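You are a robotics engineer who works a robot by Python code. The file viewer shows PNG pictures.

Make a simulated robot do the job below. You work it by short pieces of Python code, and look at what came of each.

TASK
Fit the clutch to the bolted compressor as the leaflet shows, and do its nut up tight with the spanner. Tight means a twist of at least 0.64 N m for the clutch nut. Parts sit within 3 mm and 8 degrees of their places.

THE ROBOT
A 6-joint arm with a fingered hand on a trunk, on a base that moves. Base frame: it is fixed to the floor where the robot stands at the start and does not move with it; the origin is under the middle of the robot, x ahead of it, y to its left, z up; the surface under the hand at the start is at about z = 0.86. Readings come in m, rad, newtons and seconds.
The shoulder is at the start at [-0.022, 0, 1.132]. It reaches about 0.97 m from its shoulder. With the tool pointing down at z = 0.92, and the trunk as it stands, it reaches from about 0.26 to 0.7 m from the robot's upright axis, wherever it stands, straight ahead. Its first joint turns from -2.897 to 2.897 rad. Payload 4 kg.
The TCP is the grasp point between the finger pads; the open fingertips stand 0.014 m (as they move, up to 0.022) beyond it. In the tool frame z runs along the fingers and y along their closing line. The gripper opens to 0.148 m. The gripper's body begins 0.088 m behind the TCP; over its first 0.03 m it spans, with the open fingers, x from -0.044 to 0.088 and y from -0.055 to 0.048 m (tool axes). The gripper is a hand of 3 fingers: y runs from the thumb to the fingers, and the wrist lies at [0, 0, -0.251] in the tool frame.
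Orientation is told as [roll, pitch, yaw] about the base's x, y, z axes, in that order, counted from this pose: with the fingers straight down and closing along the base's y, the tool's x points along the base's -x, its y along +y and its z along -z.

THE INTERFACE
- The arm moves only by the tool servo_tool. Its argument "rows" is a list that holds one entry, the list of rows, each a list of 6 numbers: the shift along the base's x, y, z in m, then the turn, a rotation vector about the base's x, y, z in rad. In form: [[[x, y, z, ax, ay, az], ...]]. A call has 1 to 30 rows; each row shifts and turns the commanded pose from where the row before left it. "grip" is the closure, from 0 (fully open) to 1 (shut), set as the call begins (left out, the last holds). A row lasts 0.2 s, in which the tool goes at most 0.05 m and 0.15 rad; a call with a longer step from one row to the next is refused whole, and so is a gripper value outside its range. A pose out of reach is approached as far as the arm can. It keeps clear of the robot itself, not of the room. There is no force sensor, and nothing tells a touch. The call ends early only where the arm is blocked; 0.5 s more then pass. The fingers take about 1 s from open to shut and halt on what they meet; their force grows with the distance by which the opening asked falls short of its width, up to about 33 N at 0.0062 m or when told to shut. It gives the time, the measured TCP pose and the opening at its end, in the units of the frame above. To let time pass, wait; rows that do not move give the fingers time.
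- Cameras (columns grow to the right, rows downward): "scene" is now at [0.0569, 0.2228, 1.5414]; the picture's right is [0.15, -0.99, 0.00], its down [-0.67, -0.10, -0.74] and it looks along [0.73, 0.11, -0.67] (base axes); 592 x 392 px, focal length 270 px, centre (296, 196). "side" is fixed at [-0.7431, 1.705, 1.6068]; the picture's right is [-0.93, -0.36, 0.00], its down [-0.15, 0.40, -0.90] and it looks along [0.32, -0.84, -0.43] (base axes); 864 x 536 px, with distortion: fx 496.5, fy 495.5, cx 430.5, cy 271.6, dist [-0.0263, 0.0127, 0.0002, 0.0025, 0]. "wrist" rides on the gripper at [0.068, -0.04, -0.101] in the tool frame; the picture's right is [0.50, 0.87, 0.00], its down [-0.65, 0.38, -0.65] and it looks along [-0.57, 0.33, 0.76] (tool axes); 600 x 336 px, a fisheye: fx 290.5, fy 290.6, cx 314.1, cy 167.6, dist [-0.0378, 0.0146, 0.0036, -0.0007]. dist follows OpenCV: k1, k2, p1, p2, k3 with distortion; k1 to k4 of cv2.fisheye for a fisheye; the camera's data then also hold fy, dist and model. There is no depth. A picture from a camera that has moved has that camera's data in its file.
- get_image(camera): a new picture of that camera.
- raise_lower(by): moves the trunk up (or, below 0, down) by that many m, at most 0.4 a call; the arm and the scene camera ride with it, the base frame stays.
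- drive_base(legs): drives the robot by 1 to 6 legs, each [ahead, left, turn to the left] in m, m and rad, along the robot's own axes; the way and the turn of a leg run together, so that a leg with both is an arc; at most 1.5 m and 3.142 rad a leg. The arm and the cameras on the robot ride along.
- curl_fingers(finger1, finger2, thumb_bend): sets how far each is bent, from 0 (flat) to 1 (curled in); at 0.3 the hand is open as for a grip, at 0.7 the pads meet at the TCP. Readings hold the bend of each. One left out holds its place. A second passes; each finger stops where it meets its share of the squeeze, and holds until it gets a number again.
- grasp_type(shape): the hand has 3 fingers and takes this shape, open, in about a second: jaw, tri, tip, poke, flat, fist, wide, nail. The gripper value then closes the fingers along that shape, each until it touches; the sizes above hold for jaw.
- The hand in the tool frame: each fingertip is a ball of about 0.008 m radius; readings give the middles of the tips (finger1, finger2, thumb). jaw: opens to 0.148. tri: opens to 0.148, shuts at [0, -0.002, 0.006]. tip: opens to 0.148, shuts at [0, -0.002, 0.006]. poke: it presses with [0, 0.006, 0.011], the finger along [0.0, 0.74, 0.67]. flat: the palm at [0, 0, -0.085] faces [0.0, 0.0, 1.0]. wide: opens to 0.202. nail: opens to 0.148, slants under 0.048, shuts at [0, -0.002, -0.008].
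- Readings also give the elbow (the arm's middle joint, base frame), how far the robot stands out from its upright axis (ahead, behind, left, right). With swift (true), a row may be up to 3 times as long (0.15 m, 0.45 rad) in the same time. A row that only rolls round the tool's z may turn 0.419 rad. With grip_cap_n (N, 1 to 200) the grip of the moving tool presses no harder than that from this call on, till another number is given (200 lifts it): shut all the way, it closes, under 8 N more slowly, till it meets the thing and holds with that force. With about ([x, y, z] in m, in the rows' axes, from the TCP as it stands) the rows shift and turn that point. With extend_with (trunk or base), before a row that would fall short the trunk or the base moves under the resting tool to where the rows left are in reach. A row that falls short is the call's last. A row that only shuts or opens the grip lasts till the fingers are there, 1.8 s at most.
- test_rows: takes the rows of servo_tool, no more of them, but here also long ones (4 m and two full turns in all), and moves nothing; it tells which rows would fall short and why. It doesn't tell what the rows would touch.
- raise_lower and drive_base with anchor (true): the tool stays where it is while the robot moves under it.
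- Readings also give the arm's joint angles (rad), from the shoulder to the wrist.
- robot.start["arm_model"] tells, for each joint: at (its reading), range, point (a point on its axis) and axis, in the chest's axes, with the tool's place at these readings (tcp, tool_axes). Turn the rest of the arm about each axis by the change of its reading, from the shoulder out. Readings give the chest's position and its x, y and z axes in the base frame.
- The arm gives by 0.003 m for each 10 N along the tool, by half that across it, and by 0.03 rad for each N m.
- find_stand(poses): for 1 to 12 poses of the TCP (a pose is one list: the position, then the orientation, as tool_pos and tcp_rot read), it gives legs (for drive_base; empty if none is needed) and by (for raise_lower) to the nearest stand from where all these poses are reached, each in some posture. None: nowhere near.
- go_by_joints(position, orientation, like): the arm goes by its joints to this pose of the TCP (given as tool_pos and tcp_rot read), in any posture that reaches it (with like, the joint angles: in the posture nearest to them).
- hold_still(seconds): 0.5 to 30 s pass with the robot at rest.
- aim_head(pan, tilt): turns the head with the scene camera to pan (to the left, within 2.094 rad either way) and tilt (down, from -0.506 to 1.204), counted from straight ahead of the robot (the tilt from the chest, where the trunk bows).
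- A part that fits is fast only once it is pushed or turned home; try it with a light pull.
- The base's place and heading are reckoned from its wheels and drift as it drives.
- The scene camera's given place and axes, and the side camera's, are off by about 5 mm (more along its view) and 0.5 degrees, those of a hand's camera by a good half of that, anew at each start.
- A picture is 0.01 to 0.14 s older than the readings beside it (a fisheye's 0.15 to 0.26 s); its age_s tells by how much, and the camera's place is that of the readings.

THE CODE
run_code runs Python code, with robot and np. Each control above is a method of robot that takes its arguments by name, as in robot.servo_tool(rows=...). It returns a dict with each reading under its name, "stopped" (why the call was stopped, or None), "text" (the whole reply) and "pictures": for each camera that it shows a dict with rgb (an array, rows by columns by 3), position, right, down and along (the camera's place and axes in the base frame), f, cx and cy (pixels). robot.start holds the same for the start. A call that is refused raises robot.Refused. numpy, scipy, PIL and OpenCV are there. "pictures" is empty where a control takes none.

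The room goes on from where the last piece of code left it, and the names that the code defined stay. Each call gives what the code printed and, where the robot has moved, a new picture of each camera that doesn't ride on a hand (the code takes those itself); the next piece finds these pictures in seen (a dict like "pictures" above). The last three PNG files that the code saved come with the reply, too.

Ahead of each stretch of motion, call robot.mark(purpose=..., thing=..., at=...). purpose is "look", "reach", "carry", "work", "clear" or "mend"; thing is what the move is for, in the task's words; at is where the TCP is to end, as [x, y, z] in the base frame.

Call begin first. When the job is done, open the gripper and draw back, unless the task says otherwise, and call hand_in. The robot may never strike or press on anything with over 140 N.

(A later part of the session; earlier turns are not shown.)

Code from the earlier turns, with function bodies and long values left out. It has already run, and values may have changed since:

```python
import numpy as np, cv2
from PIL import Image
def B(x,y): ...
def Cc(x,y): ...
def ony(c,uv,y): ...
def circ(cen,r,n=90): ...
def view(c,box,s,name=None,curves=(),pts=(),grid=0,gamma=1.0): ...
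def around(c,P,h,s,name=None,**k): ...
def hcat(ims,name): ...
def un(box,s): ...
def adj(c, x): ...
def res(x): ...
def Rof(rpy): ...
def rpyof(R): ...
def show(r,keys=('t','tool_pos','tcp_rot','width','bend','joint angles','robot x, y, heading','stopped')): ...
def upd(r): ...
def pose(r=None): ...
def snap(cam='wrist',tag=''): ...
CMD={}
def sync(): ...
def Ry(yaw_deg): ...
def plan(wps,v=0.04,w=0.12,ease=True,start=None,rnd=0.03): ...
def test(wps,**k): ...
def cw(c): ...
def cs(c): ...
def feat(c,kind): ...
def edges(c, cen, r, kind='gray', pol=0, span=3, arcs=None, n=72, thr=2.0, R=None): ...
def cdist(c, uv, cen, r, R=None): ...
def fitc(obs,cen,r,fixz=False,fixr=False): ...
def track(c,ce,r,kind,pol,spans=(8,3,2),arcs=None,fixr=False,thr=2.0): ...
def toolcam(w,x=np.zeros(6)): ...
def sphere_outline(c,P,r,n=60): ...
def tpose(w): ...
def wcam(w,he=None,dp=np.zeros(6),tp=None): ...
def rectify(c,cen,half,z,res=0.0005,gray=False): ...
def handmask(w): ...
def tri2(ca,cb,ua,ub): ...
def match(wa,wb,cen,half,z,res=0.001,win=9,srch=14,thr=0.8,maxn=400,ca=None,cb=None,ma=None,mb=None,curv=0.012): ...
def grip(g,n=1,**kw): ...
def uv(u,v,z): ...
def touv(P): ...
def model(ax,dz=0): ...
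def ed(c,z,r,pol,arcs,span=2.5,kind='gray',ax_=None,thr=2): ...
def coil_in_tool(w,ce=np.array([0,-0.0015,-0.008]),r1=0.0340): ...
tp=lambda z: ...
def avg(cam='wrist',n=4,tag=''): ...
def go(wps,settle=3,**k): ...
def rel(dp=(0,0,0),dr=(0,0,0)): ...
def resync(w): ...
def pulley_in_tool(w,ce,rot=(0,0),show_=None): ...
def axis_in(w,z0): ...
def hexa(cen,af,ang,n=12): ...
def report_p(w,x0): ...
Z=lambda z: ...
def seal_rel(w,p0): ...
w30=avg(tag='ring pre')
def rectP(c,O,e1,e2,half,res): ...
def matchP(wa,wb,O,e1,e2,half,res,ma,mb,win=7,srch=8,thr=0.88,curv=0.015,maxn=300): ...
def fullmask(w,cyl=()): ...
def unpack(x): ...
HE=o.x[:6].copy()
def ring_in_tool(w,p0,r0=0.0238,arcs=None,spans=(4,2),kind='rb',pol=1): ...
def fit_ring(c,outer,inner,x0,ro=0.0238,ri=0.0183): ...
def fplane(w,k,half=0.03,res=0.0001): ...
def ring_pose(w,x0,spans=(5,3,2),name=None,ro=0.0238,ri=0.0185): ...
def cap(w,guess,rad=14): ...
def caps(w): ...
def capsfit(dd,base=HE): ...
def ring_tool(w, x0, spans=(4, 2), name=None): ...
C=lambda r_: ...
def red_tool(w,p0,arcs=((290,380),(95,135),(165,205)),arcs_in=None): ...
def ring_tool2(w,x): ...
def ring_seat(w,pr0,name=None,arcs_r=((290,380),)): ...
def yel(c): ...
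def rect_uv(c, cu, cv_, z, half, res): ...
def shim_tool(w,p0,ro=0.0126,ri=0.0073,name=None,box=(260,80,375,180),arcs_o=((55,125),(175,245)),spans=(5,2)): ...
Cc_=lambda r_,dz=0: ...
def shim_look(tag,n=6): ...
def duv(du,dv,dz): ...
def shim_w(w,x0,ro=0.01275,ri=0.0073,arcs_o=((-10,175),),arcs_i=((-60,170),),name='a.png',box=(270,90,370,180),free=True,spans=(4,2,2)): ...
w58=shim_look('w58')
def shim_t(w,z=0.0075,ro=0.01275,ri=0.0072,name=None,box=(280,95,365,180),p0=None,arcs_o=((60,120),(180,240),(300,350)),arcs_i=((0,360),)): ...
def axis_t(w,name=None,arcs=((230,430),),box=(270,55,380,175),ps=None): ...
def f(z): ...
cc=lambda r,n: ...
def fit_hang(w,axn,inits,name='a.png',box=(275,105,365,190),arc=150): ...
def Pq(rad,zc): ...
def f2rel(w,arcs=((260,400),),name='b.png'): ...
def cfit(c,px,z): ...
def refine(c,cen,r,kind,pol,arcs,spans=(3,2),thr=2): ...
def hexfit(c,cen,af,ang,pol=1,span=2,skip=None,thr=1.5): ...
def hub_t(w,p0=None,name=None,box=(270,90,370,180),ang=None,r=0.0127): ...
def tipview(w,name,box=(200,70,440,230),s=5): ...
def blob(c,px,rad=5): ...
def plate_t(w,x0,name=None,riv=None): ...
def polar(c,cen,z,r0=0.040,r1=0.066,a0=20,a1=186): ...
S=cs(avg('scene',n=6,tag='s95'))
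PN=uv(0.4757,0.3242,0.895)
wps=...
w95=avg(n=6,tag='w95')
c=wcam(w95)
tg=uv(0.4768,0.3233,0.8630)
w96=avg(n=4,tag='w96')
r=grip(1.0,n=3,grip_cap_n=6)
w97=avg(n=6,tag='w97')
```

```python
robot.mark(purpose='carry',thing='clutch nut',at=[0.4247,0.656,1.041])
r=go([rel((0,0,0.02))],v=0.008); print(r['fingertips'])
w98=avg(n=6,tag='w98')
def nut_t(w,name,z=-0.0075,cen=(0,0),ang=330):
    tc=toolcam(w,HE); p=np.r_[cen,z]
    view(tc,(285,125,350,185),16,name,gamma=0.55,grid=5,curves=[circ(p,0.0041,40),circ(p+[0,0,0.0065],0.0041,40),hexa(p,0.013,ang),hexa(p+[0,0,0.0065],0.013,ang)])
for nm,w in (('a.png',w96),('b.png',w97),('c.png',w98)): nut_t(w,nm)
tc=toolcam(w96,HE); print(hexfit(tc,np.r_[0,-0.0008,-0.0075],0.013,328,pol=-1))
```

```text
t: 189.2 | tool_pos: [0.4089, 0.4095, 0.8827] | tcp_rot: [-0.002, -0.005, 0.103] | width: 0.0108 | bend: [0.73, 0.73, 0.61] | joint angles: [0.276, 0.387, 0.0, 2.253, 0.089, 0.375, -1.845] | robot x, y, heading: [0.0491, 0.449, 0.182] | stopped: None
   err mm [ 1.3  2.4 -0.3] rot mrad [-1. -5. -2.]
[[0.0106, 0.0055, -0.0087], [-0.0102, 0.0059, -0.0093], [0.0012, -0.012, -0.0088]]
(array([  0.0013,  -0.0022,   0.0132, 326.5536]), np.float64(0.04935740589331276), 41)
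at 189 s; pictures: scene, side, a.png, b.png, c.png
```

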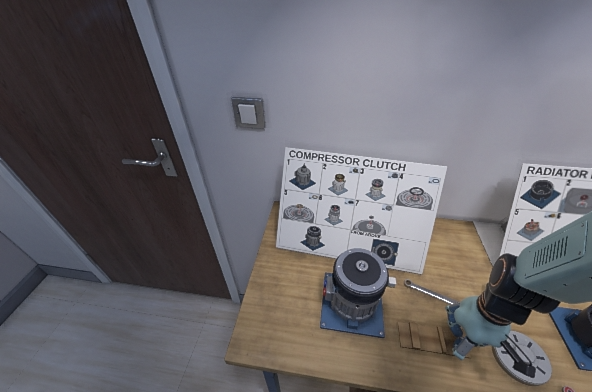

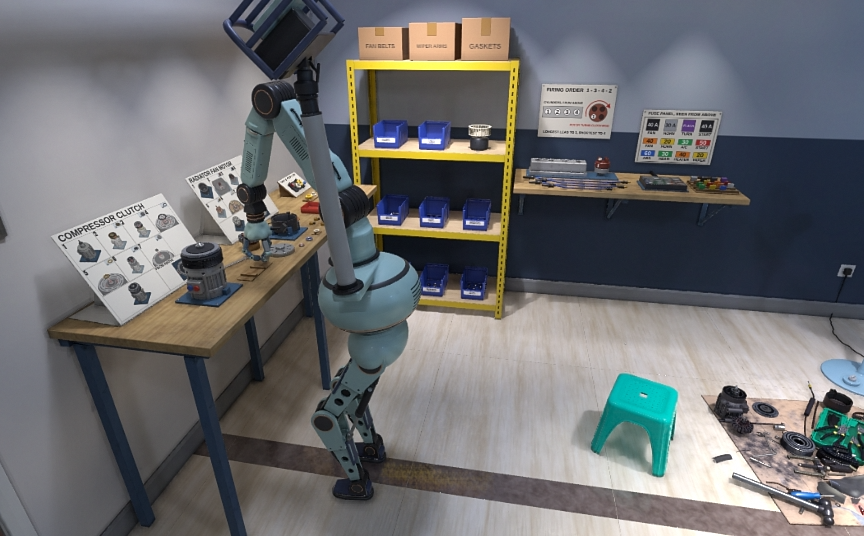

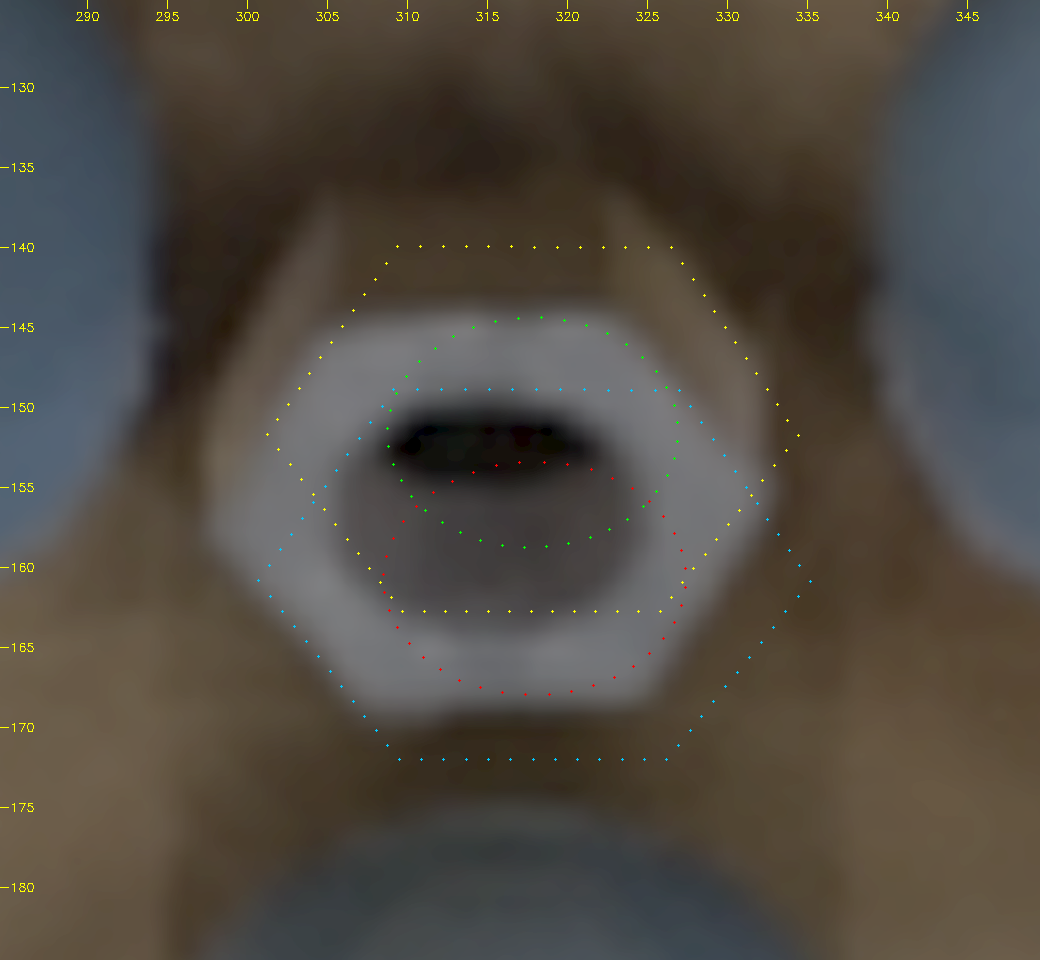

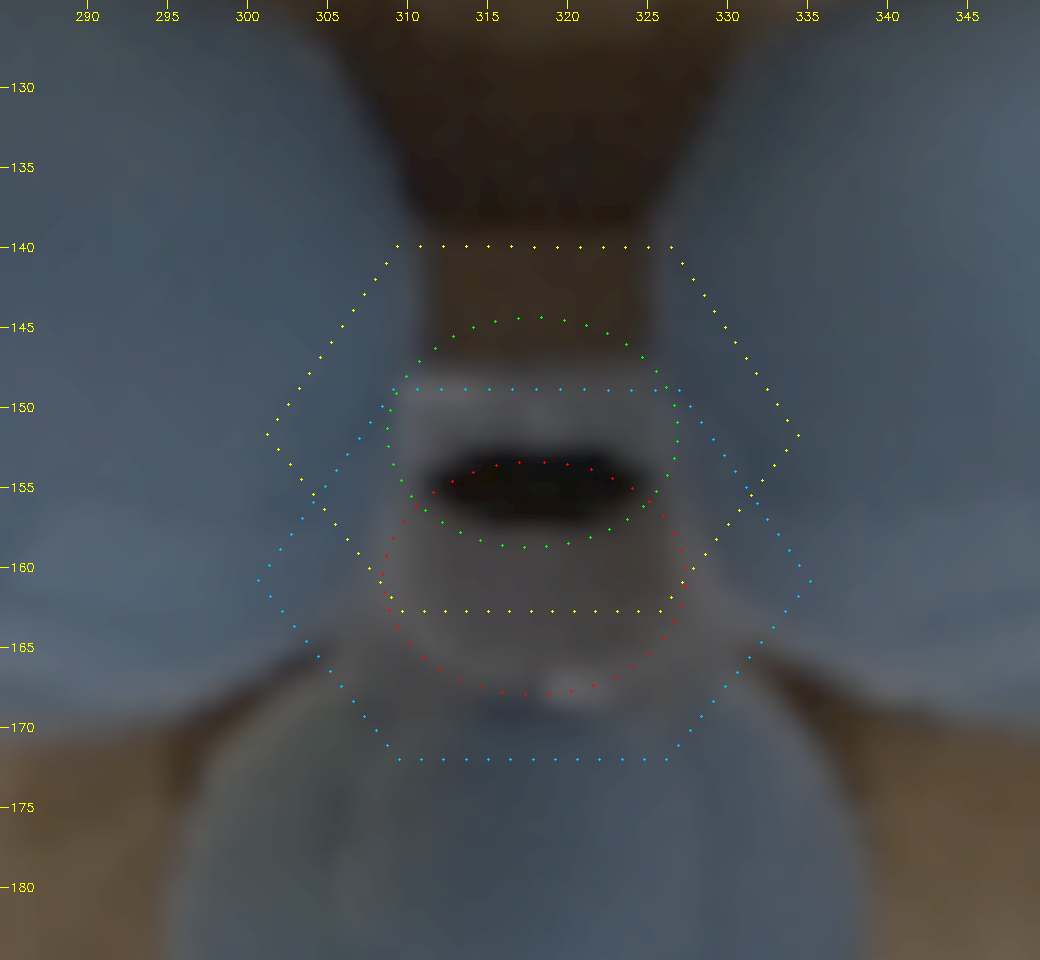

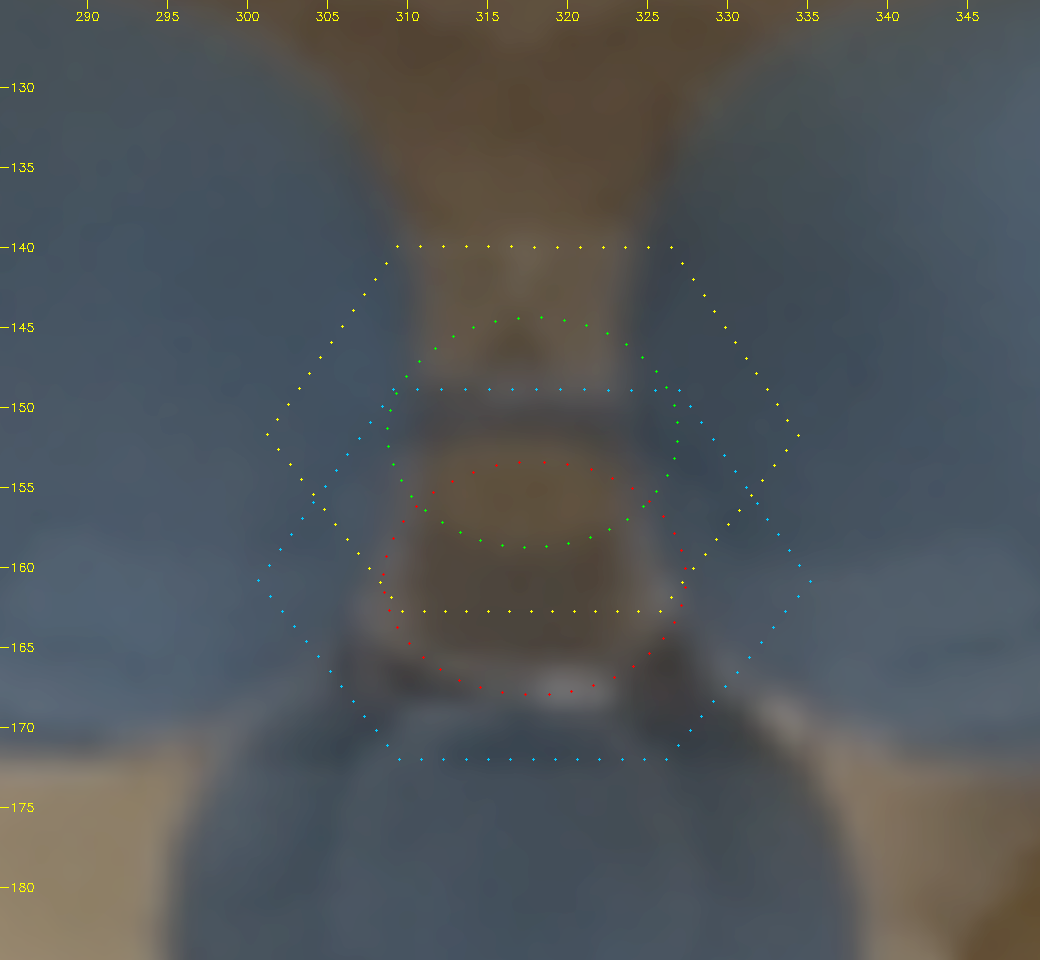

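```python
resync(w98); CMD['R']=Ry(6)
tg=np.array([0.4245,0.6560,1.053])
wps=[(np.array([0.409,0.425,0.97]),Ry(20)),(np.array([0.415,0.52,1.06]),Ry(60)),(np.array([0.423,0.63,1.066]),Ry(97)),(tg,Ry(105))]
print(test(wps))
r=go(wps,v=0.035,w=0.15); print(r['fingertips'])
w99=avg(n=6,tag='w99'); c=wcam(w99); nut_t(w99,'a.png')
view(c,(200,20,440,200),5,'b.png',gamma=0.6,grid=20,curves=[circ(np.r_[0.4245,0.656,1.032],0.0127),circ(np.r_[0.4245,0.656,1.0225],0.0414,150),circ(np.r_[0.4245,0.656,1.0425],0.004,30)]);
```

```text
every row is in reach
fingertips at the last pose, as now bent (base frame): [[0.422, 0.644, 1.063], [0.416, 0.664, 1.063], [0.436, 0.659, 1.063]]
None
t: 192.7 | tool_pos: [0.4255, 0.6566, 1.054] | tcp_rot: [0.001, -0.005, 1.83] | width: 0.0 | bend: [0.75, 0.75, 0.64] | joint angles: [-0.323, 0.183, 0.0, 1.902, -0.044, 0.937, -2.869] | robot x, y, heading: [0.0491, 0.4489, 0.182] | stopped: None
   err mm [1.  0.6 1. ] rot mrad [ 5.  2. -3.]
[[0.006, 0.0032, -0.0085], [-0.0058, 0.0042, -0.0079], [0.0011, -0.0069, -0.0081]]
at 193 s; pictures: scene, side, a.png, b.png
```

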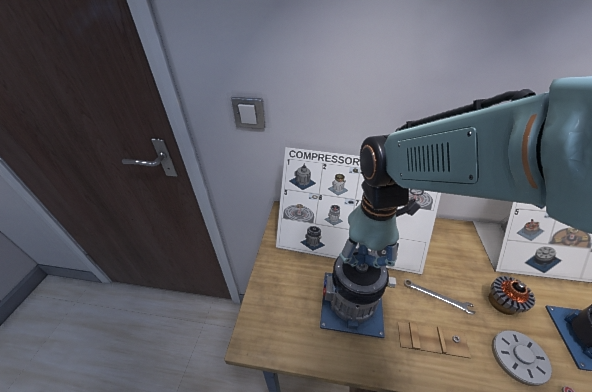

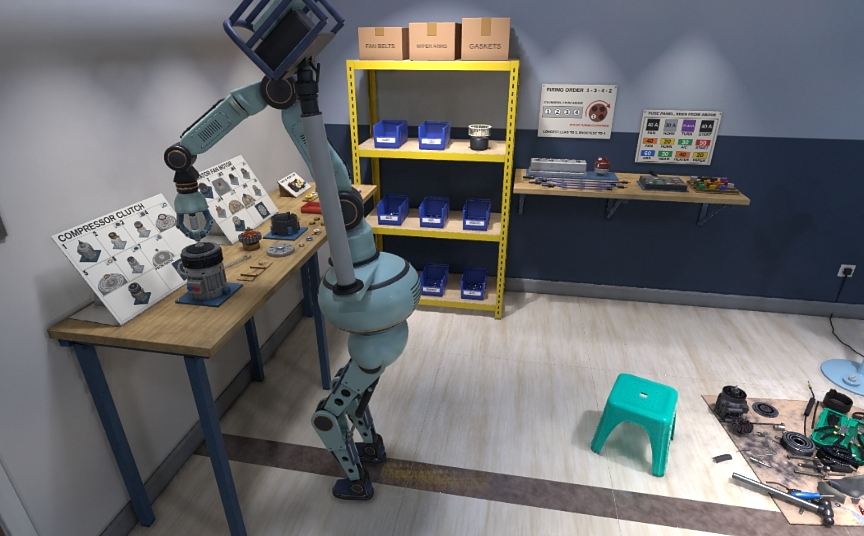

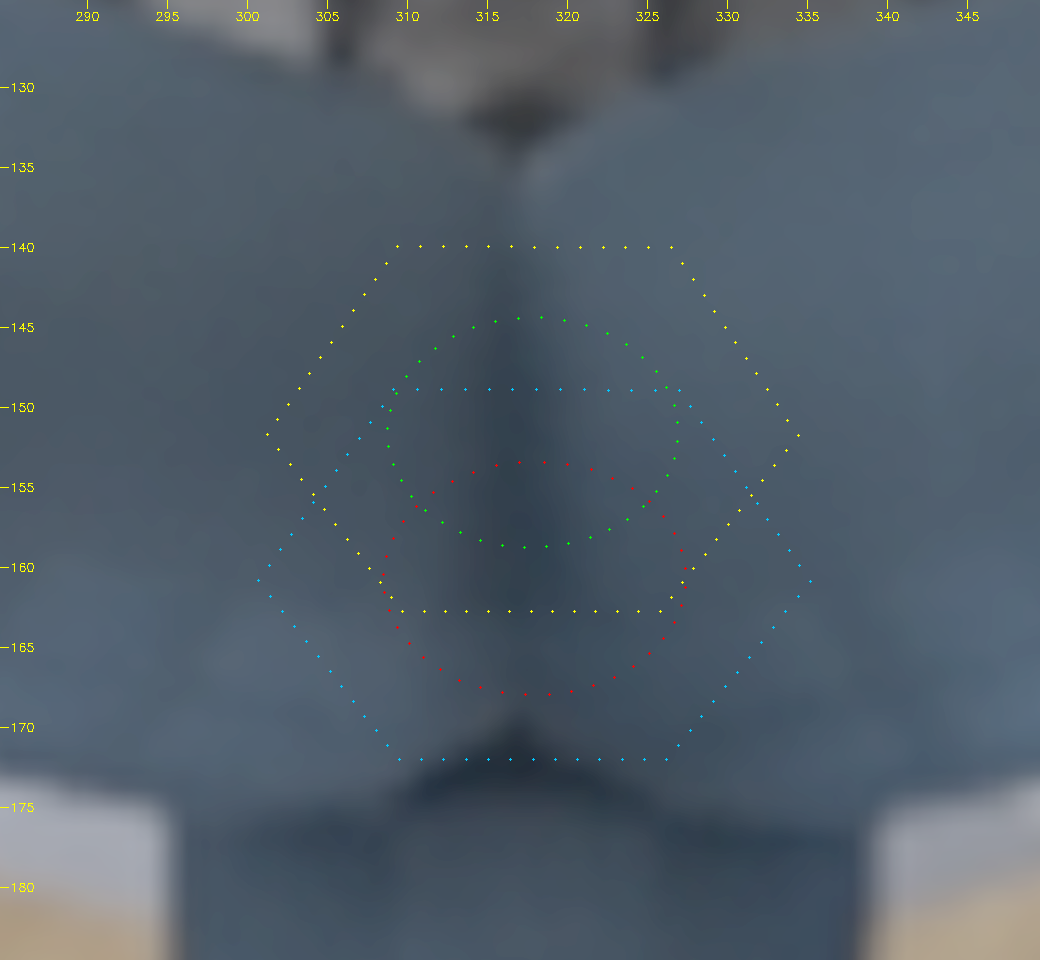

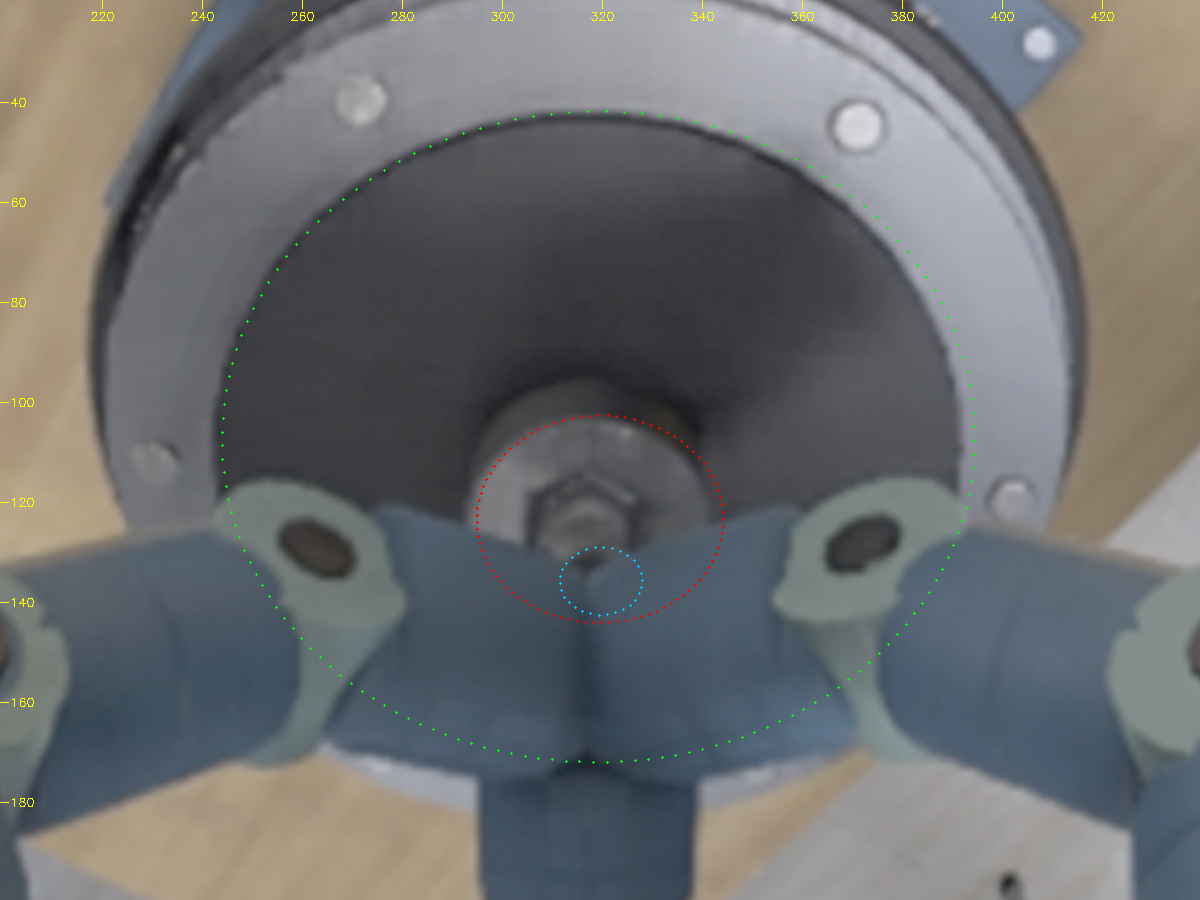

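```python
S2=cs(avg('scene',n=10,tag='s99'))
a=rect_uv(S,0.48,0.335,0.870,0.04,0.0001); b=rect_uv(S2,0.48,0.335,0.870,0.04,0.0001)
Image.fromarray(np.hstack([a,b])).save('a.png')
Image.fromarray(rect_uv(wcam(w99),0.48,0.335,0.870,0.06,0.00015)).save('b.png')
Image.fromarray(w99['rgb']).resize((1200,672),Image.BICUBIC).save('c.png')
```

```text
at 193 s; pictures: a.png, b.png, c.png
```

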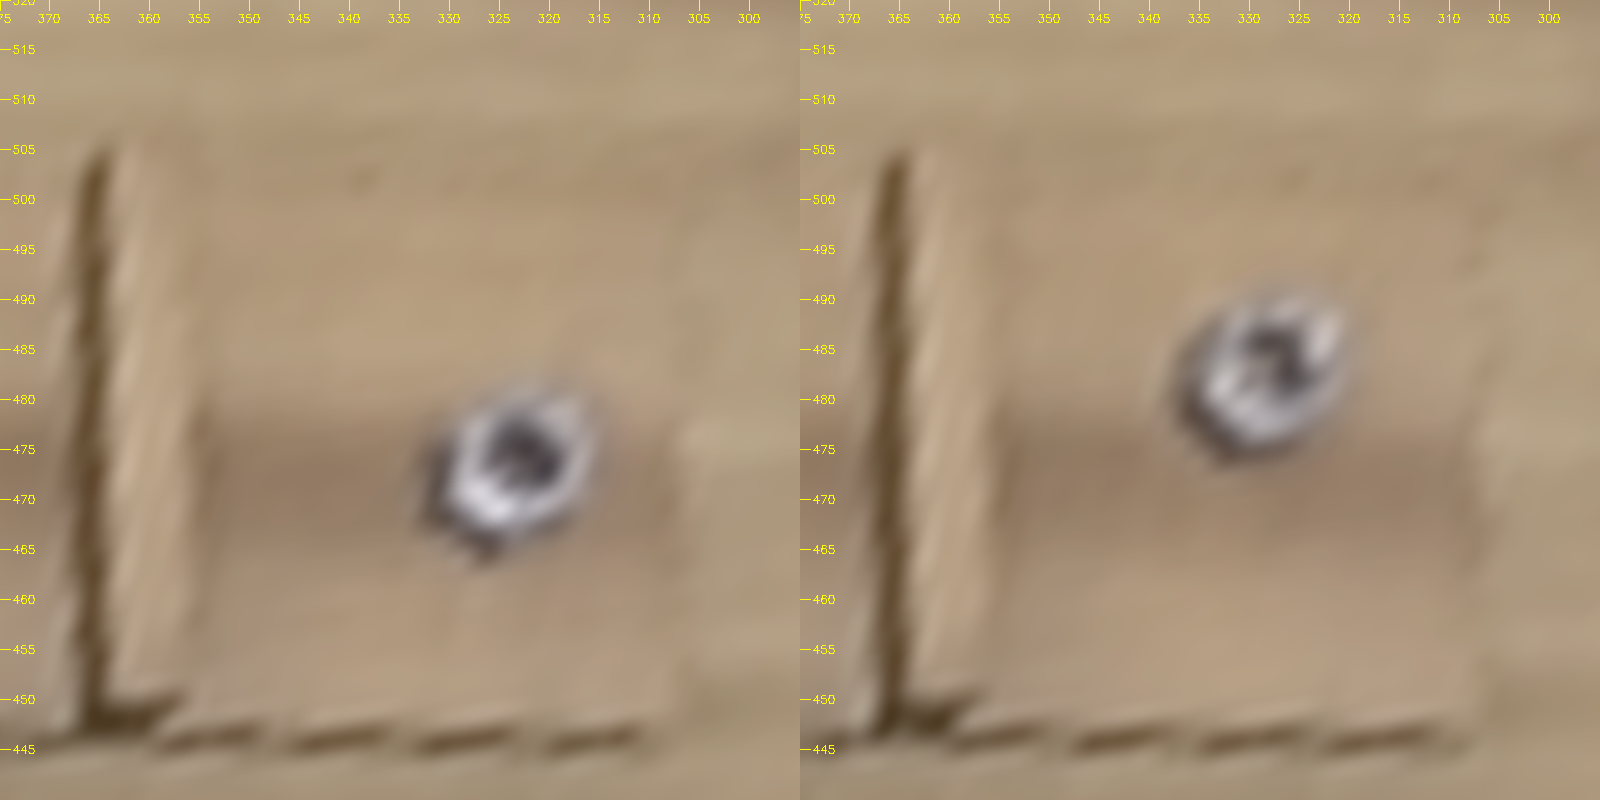

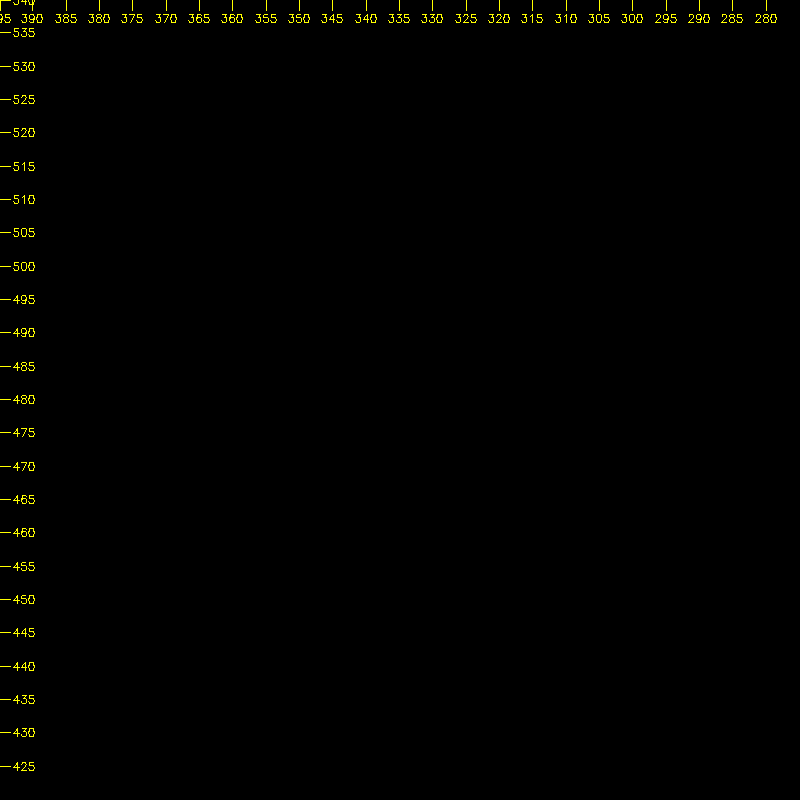

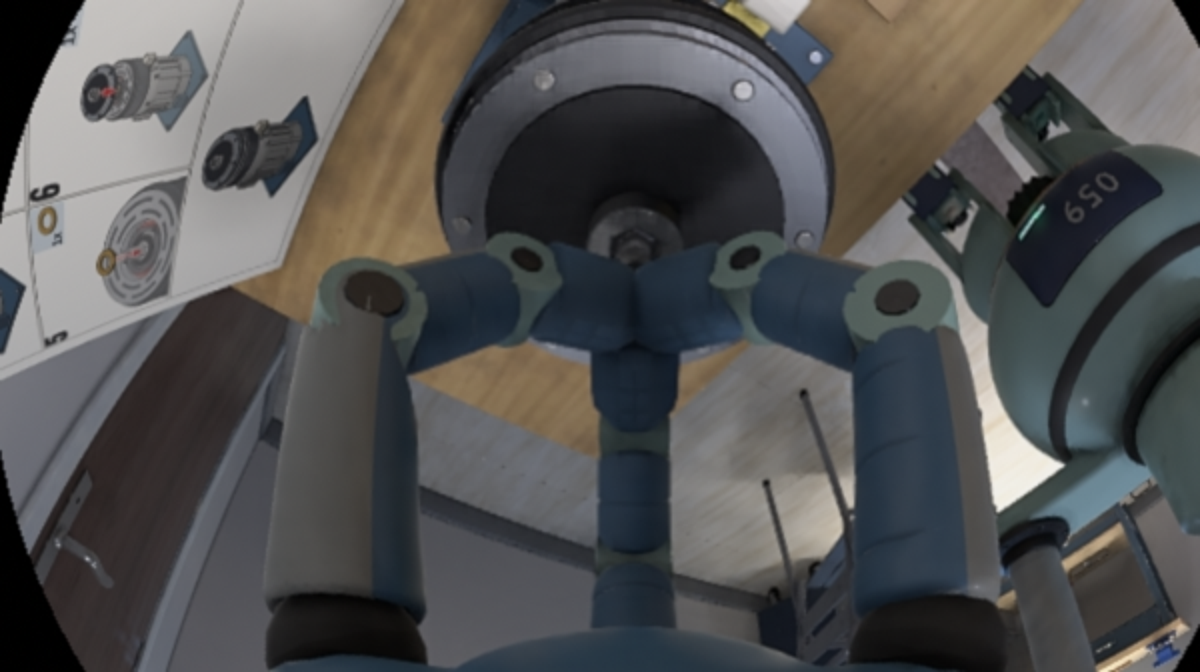

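```python
resync(w99); CMD['R']=Ry(105)
PN=uv(0.4860,0.3255,0.888)
robot.mark(purpose='mend',thing='clutch nut',at=[float(PN[0]),float(PN[1]),0.863])
wps=[(np.array([0.423,0.62,1.066]),Ry(95)),(np.array([0.418,0.51,1.05]),Ry(62)),(np.array([0.416,0.425,0.955]),Ry(25)),(PN,Ry(16))]
r=go(wps,v=0.04,w=0.15,grip=0.815,grip_cap_n=200); print(r['fingertips'])
w100=avg(n=6,tag='w100'); c=wcam(w100); print(touv(w100['tpm'][0]))
view(c,(220,70,420,220),6,'a.png',gamma=0.7,grid=10);
Image.fromarray(rect_uv(c,0.486,0.3285,0.870,0.018,0.00005)).save('b.png')
Image.fromarray(rect_uv(c,0.486,0.3285,0.872,0.06,0.00015)).save('c.png')
```

```text
t: 196.0 | tool_pos: [0.416, 0.4092, 0.8867] | tcp_rot: [0.001, -0.006, 0.276] | width: 0.0265 | bend: [0.68, 0.68, 0.56] | joint angles: [0.279, 0.389, 0.0, 2.227, 0.094, 0.403, -2.023] | robot x, y, heading: [0.0491, 0.4489, 0.182] | stopped: None
   err mm [-0.2 -1.8 -1.3] rot mrad [ 3. -5. -3.]
[[0.0189, 0.0108, -0.0087], [-0.0189, 0.0115, -0.0087], [-0.0003, -0.0221, -0.0081]]
[0.4861 0.3241 0.887 ]
at 196 s; pictures: scene, side, a.png, b.png, c.png
```

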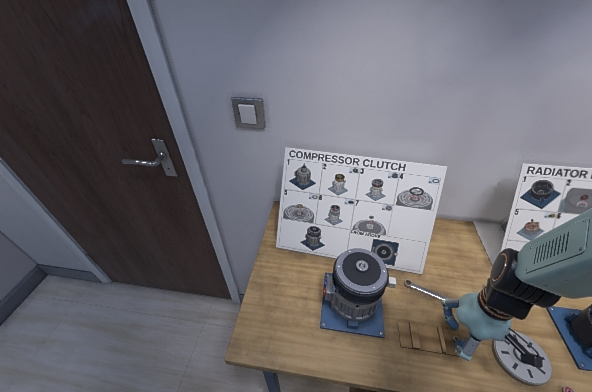

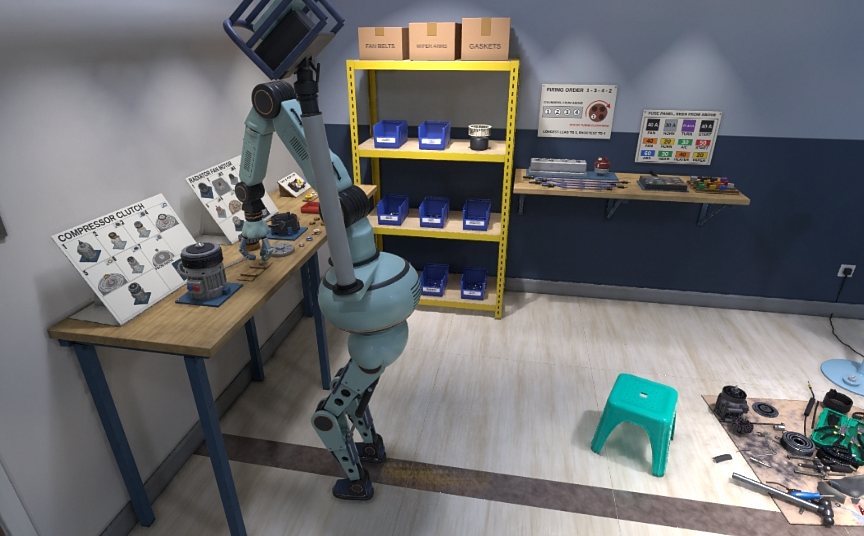

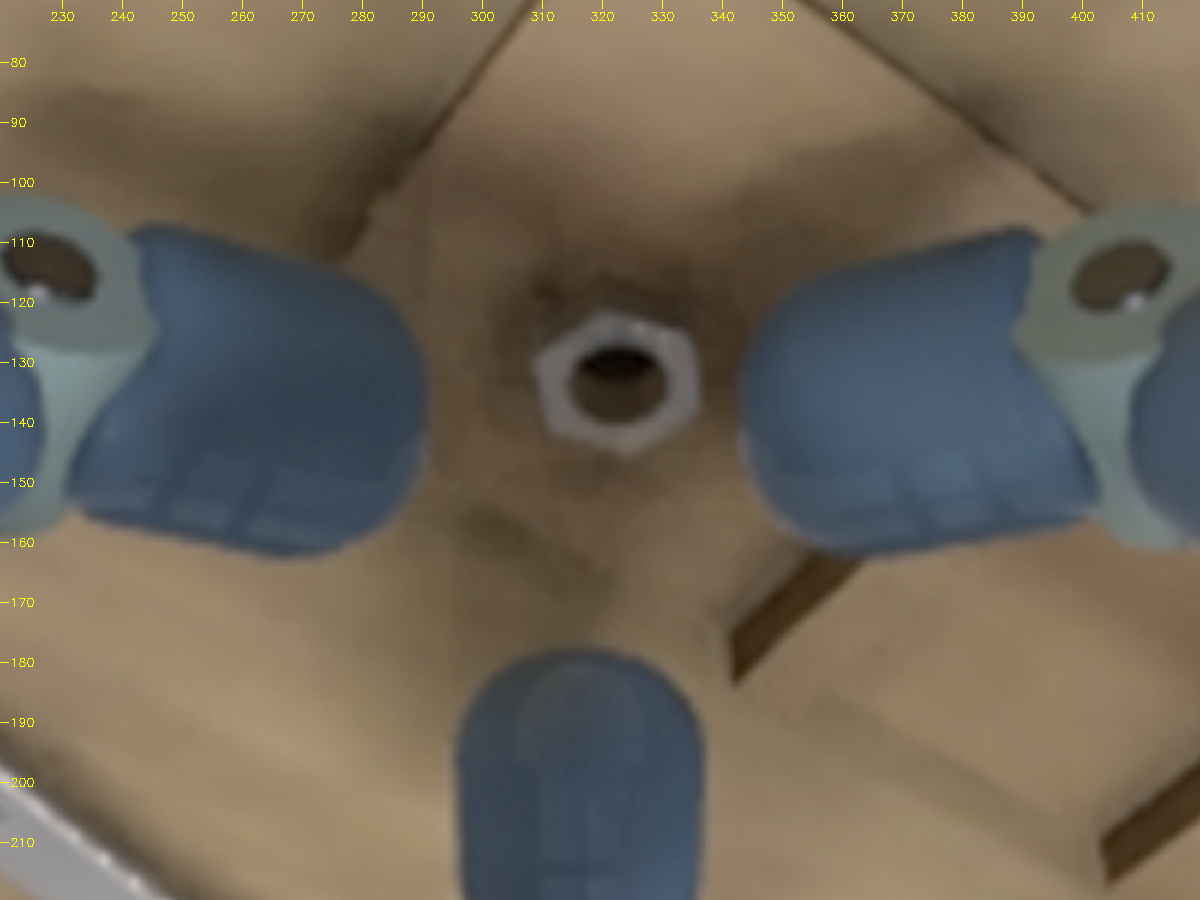

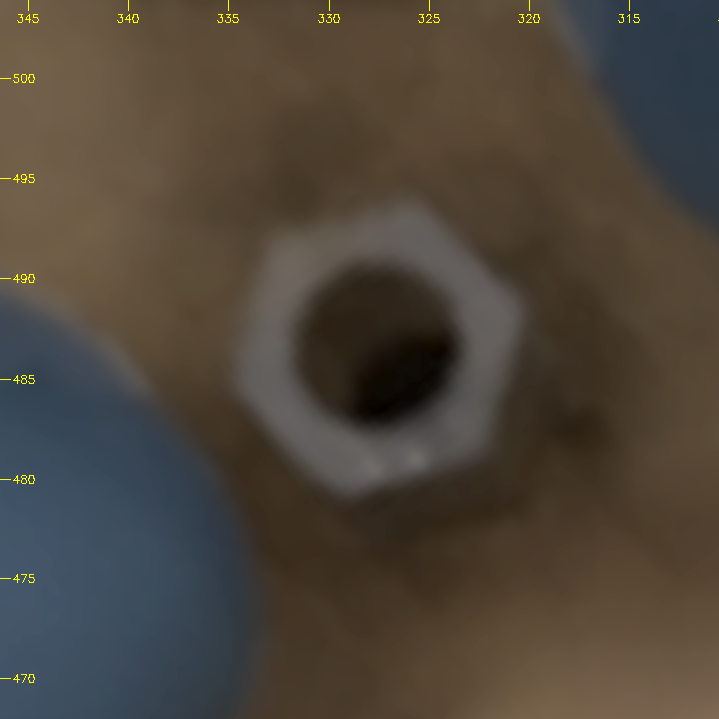

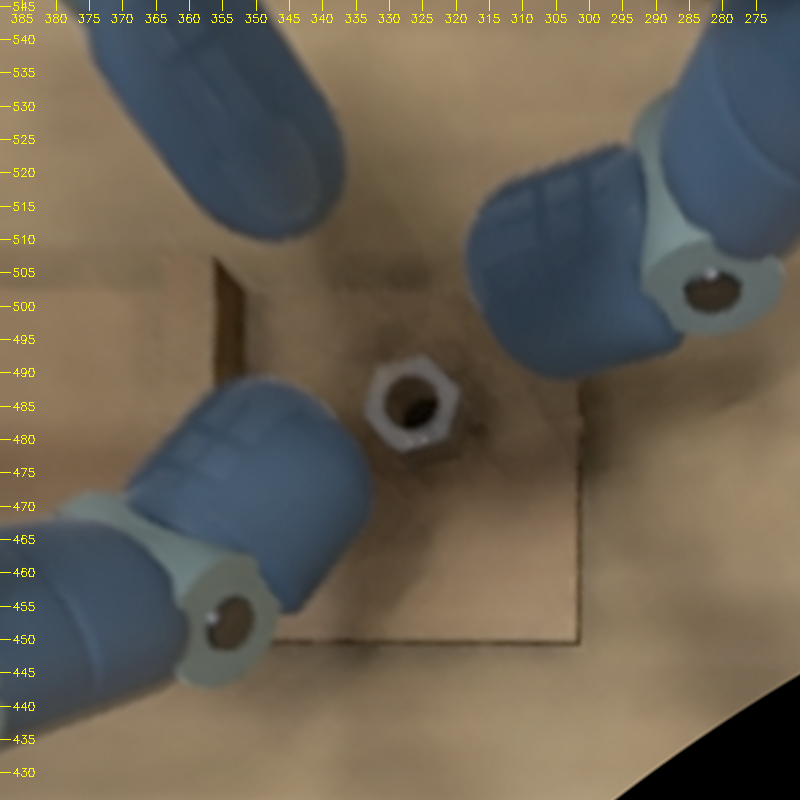

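```python
tg=np.r_[PN[:2],0.8628]
r=go([(tg+[0,0,0.008],Ry(12)),(tg,None)],v=0.008,settle=2); print(r['fingertips'])
w101=avg(n=4,tag='w101'); view(wcam(w101),(260,110,380,215),8,'a.png',gamma=0.6,grid=10);
r=grip(0.924,n=4,grip_cap_n=5)
w102=avg(n=6,tag='w102'); nut_t(w102,'b.png')
```

```text
t: 197.5 | tool_pos: [0.416, 0.4103, 0.8644] | tcp_rot: [0.002, -0.007, 0.208] | width: 0.0272 | bend: [0.68, 0.68, 0.56] | joint angles: [0.276, 0.452, 0.0, 2.225, 0.112, 0.342, -1.972] | robot x, y, heading: [0.0491, 0.449, 0.182] | stopped: None
   err mm [-0.2 -0.7  1.6] rot mrad [ 3. -6. -1.]
[[0.0178, 0.0101, -0.0086], [-0.0194, 0.0104, -0.0078], [-0.0003, -0.0221, -0.0081]]
t: 198.8 | tool_pos: [0.4165, 0.4103, 0.8625] | tcp_rot: [0.002, -0.005, 0.208] | width: 0.0139 | bend: [0.73, 0.73, 0.6] | joint angles: [0.276, 0.454, 0.0, 2.225, 0.11, 0.339, -1.972] | robot x, y, heading: [0.0491, 0.4489, 0.182] | stopped: None
   tips [[0.011, 0.0064, -0.0103], [-0.0111, 0.0062, -0.0106], [0.0009, -0.0142, -0.0101]]
at 199 s; pictures: scene, side, a.png, b.png
```

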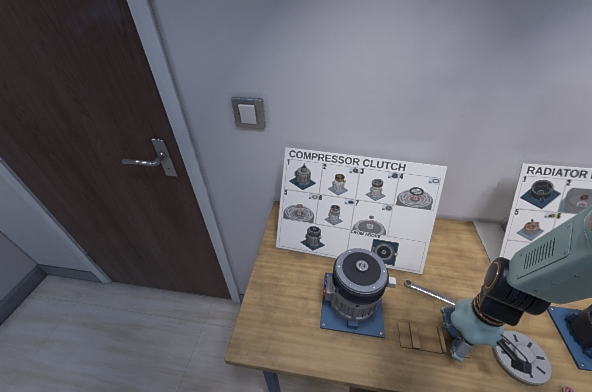

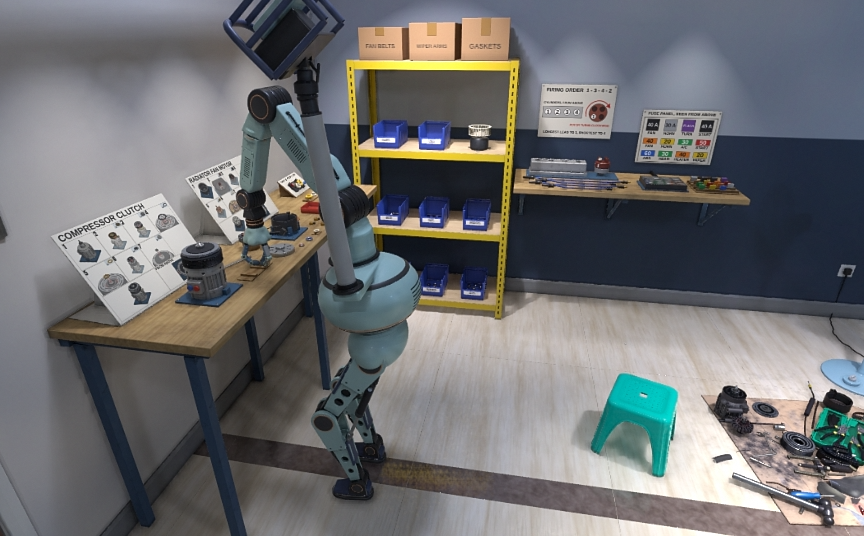

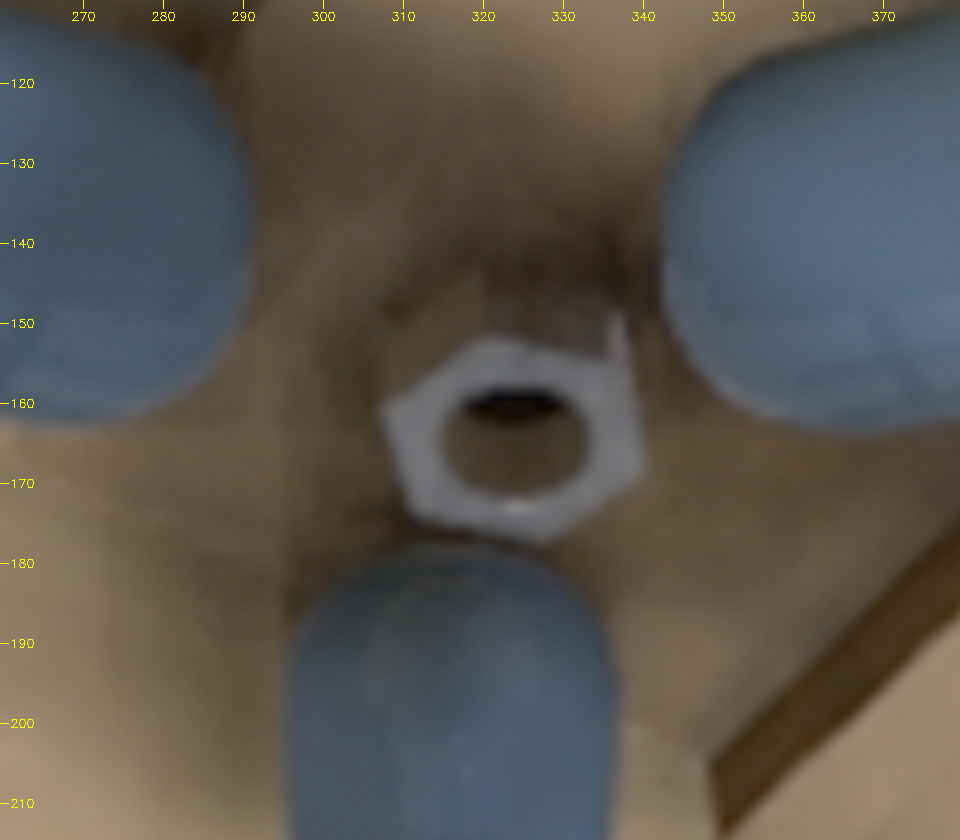

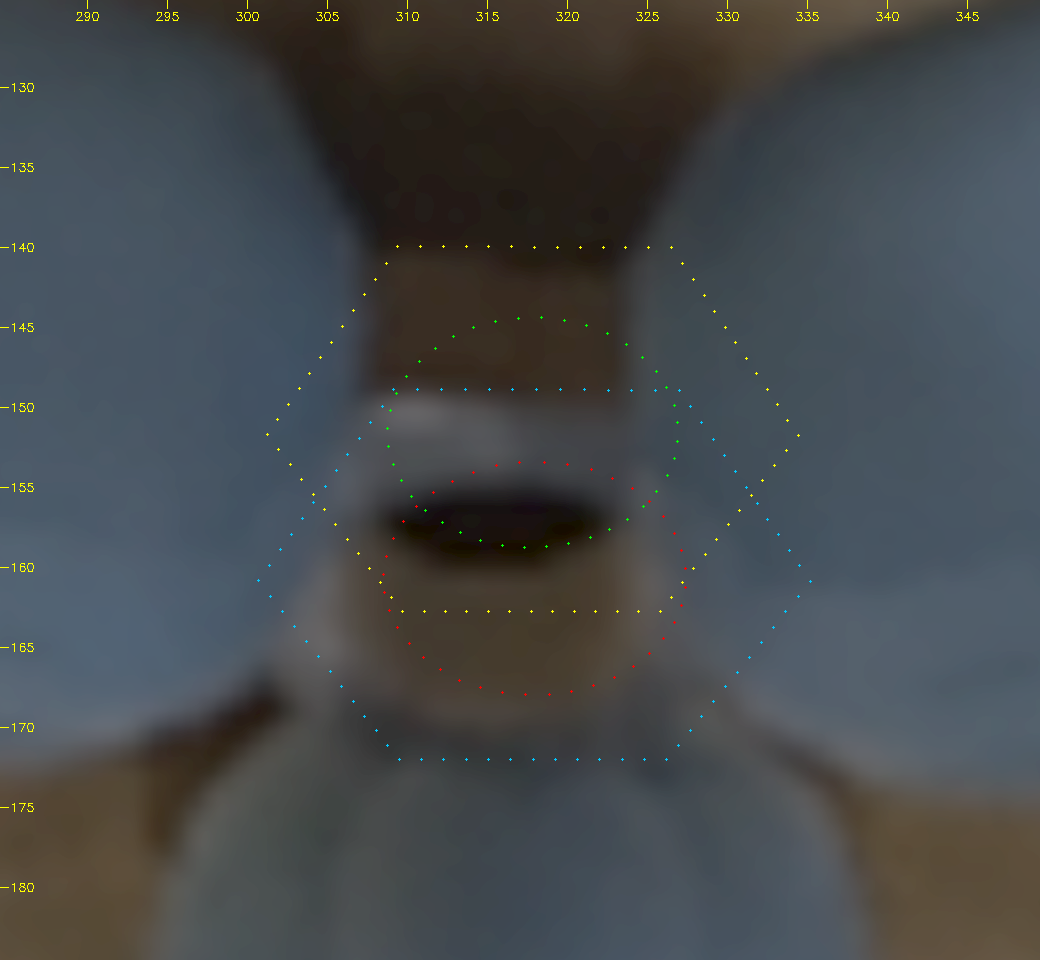

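```python
robot.mark(purpose='carry',thing='clutch nut',at=[0.4247,0.656,1.041])
r=go([rel((0,0,0.02))],v=0.008,settle=0,ease=False,grip_cap_n=2.5); print(r['fingertips'],r['width'])
w103=avg(n=1,tag='w103'); nut_t(w103,'a.png')
if r['width']>0.008:
    tg=np.array([0.4245,0.6555,1.050])
    wps=[(np.array([0.416,0.425,0.97]),Ry(26)),(np.array([0.418,0.52,1.058]),Ry(62)),(np.array([0.423,0.63,1.063]),Ry(97)),(tg,Ry(105))]
    r=go(wps,v=0.04,w=0.15); print(r['fingertips'])
    w104=avg(n=4,tag='w104'); c=wcam(w104); nut_t(w104,'b.png')
    view(c,(200,20,440,200),5,'c.png',gamma=0.6,grid=20,curves=[circ(np.r_[0.4245,0.656,1.032],0.0127),circ(np.r_[0.4245,0.656,1.0225],0.0414,150),circ(np.r_[0.4245,0.656,1.0425],0.004,30)]);
```

```text
t: 199.9 | tool_pos: [0.4155, 0.4103, 0.8819] | tcp_rot: [0.002, -0.005, 0.21] | width: 0.0138 | bend: [0.73, 0.73, 0.59] | joint angles: [0.278, 0.401, 0.0, 2.229, 0.096, 0.389, -1.96] | robot x, y, heading: [0.0491, 0.449, 0.182] | stopped: None
   err mm [-0.7 -0.7 -0.9] rot mrad [ 3. -4.  1.]
[[0.011, 0.0065, -0.0095], [-0.0111, 0.0068, -0.0088], [0.0009, -0.0142, -0.0101]] 0.0138
t: 203.2 | tool_pos: [0.425, 0.6537, 1.0489] | tcp_rot: [-0.001, -0.001, 1.827] | width: 0.0114 | bend: [0.72, 0.72, 0.61] | joint angles: [-0.319, 0.185, 0.0, 1.918, -0.051, 0.918, -2.866] | robot x, y, heading: [0.0491, 0.4489, 0.182] | stopped: None
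   err mm [ 0.5 -1.8 -1.1] rot mrad [ 1. -1. -6.]
[[0.0122, 0.0075, -0.0094], [-0.0117, 0.0061, -0.0077], [0.0003, -0.0126, -0.0077]]
at 203 s; pictures: scene, side, a.png, b.png, c.png
```

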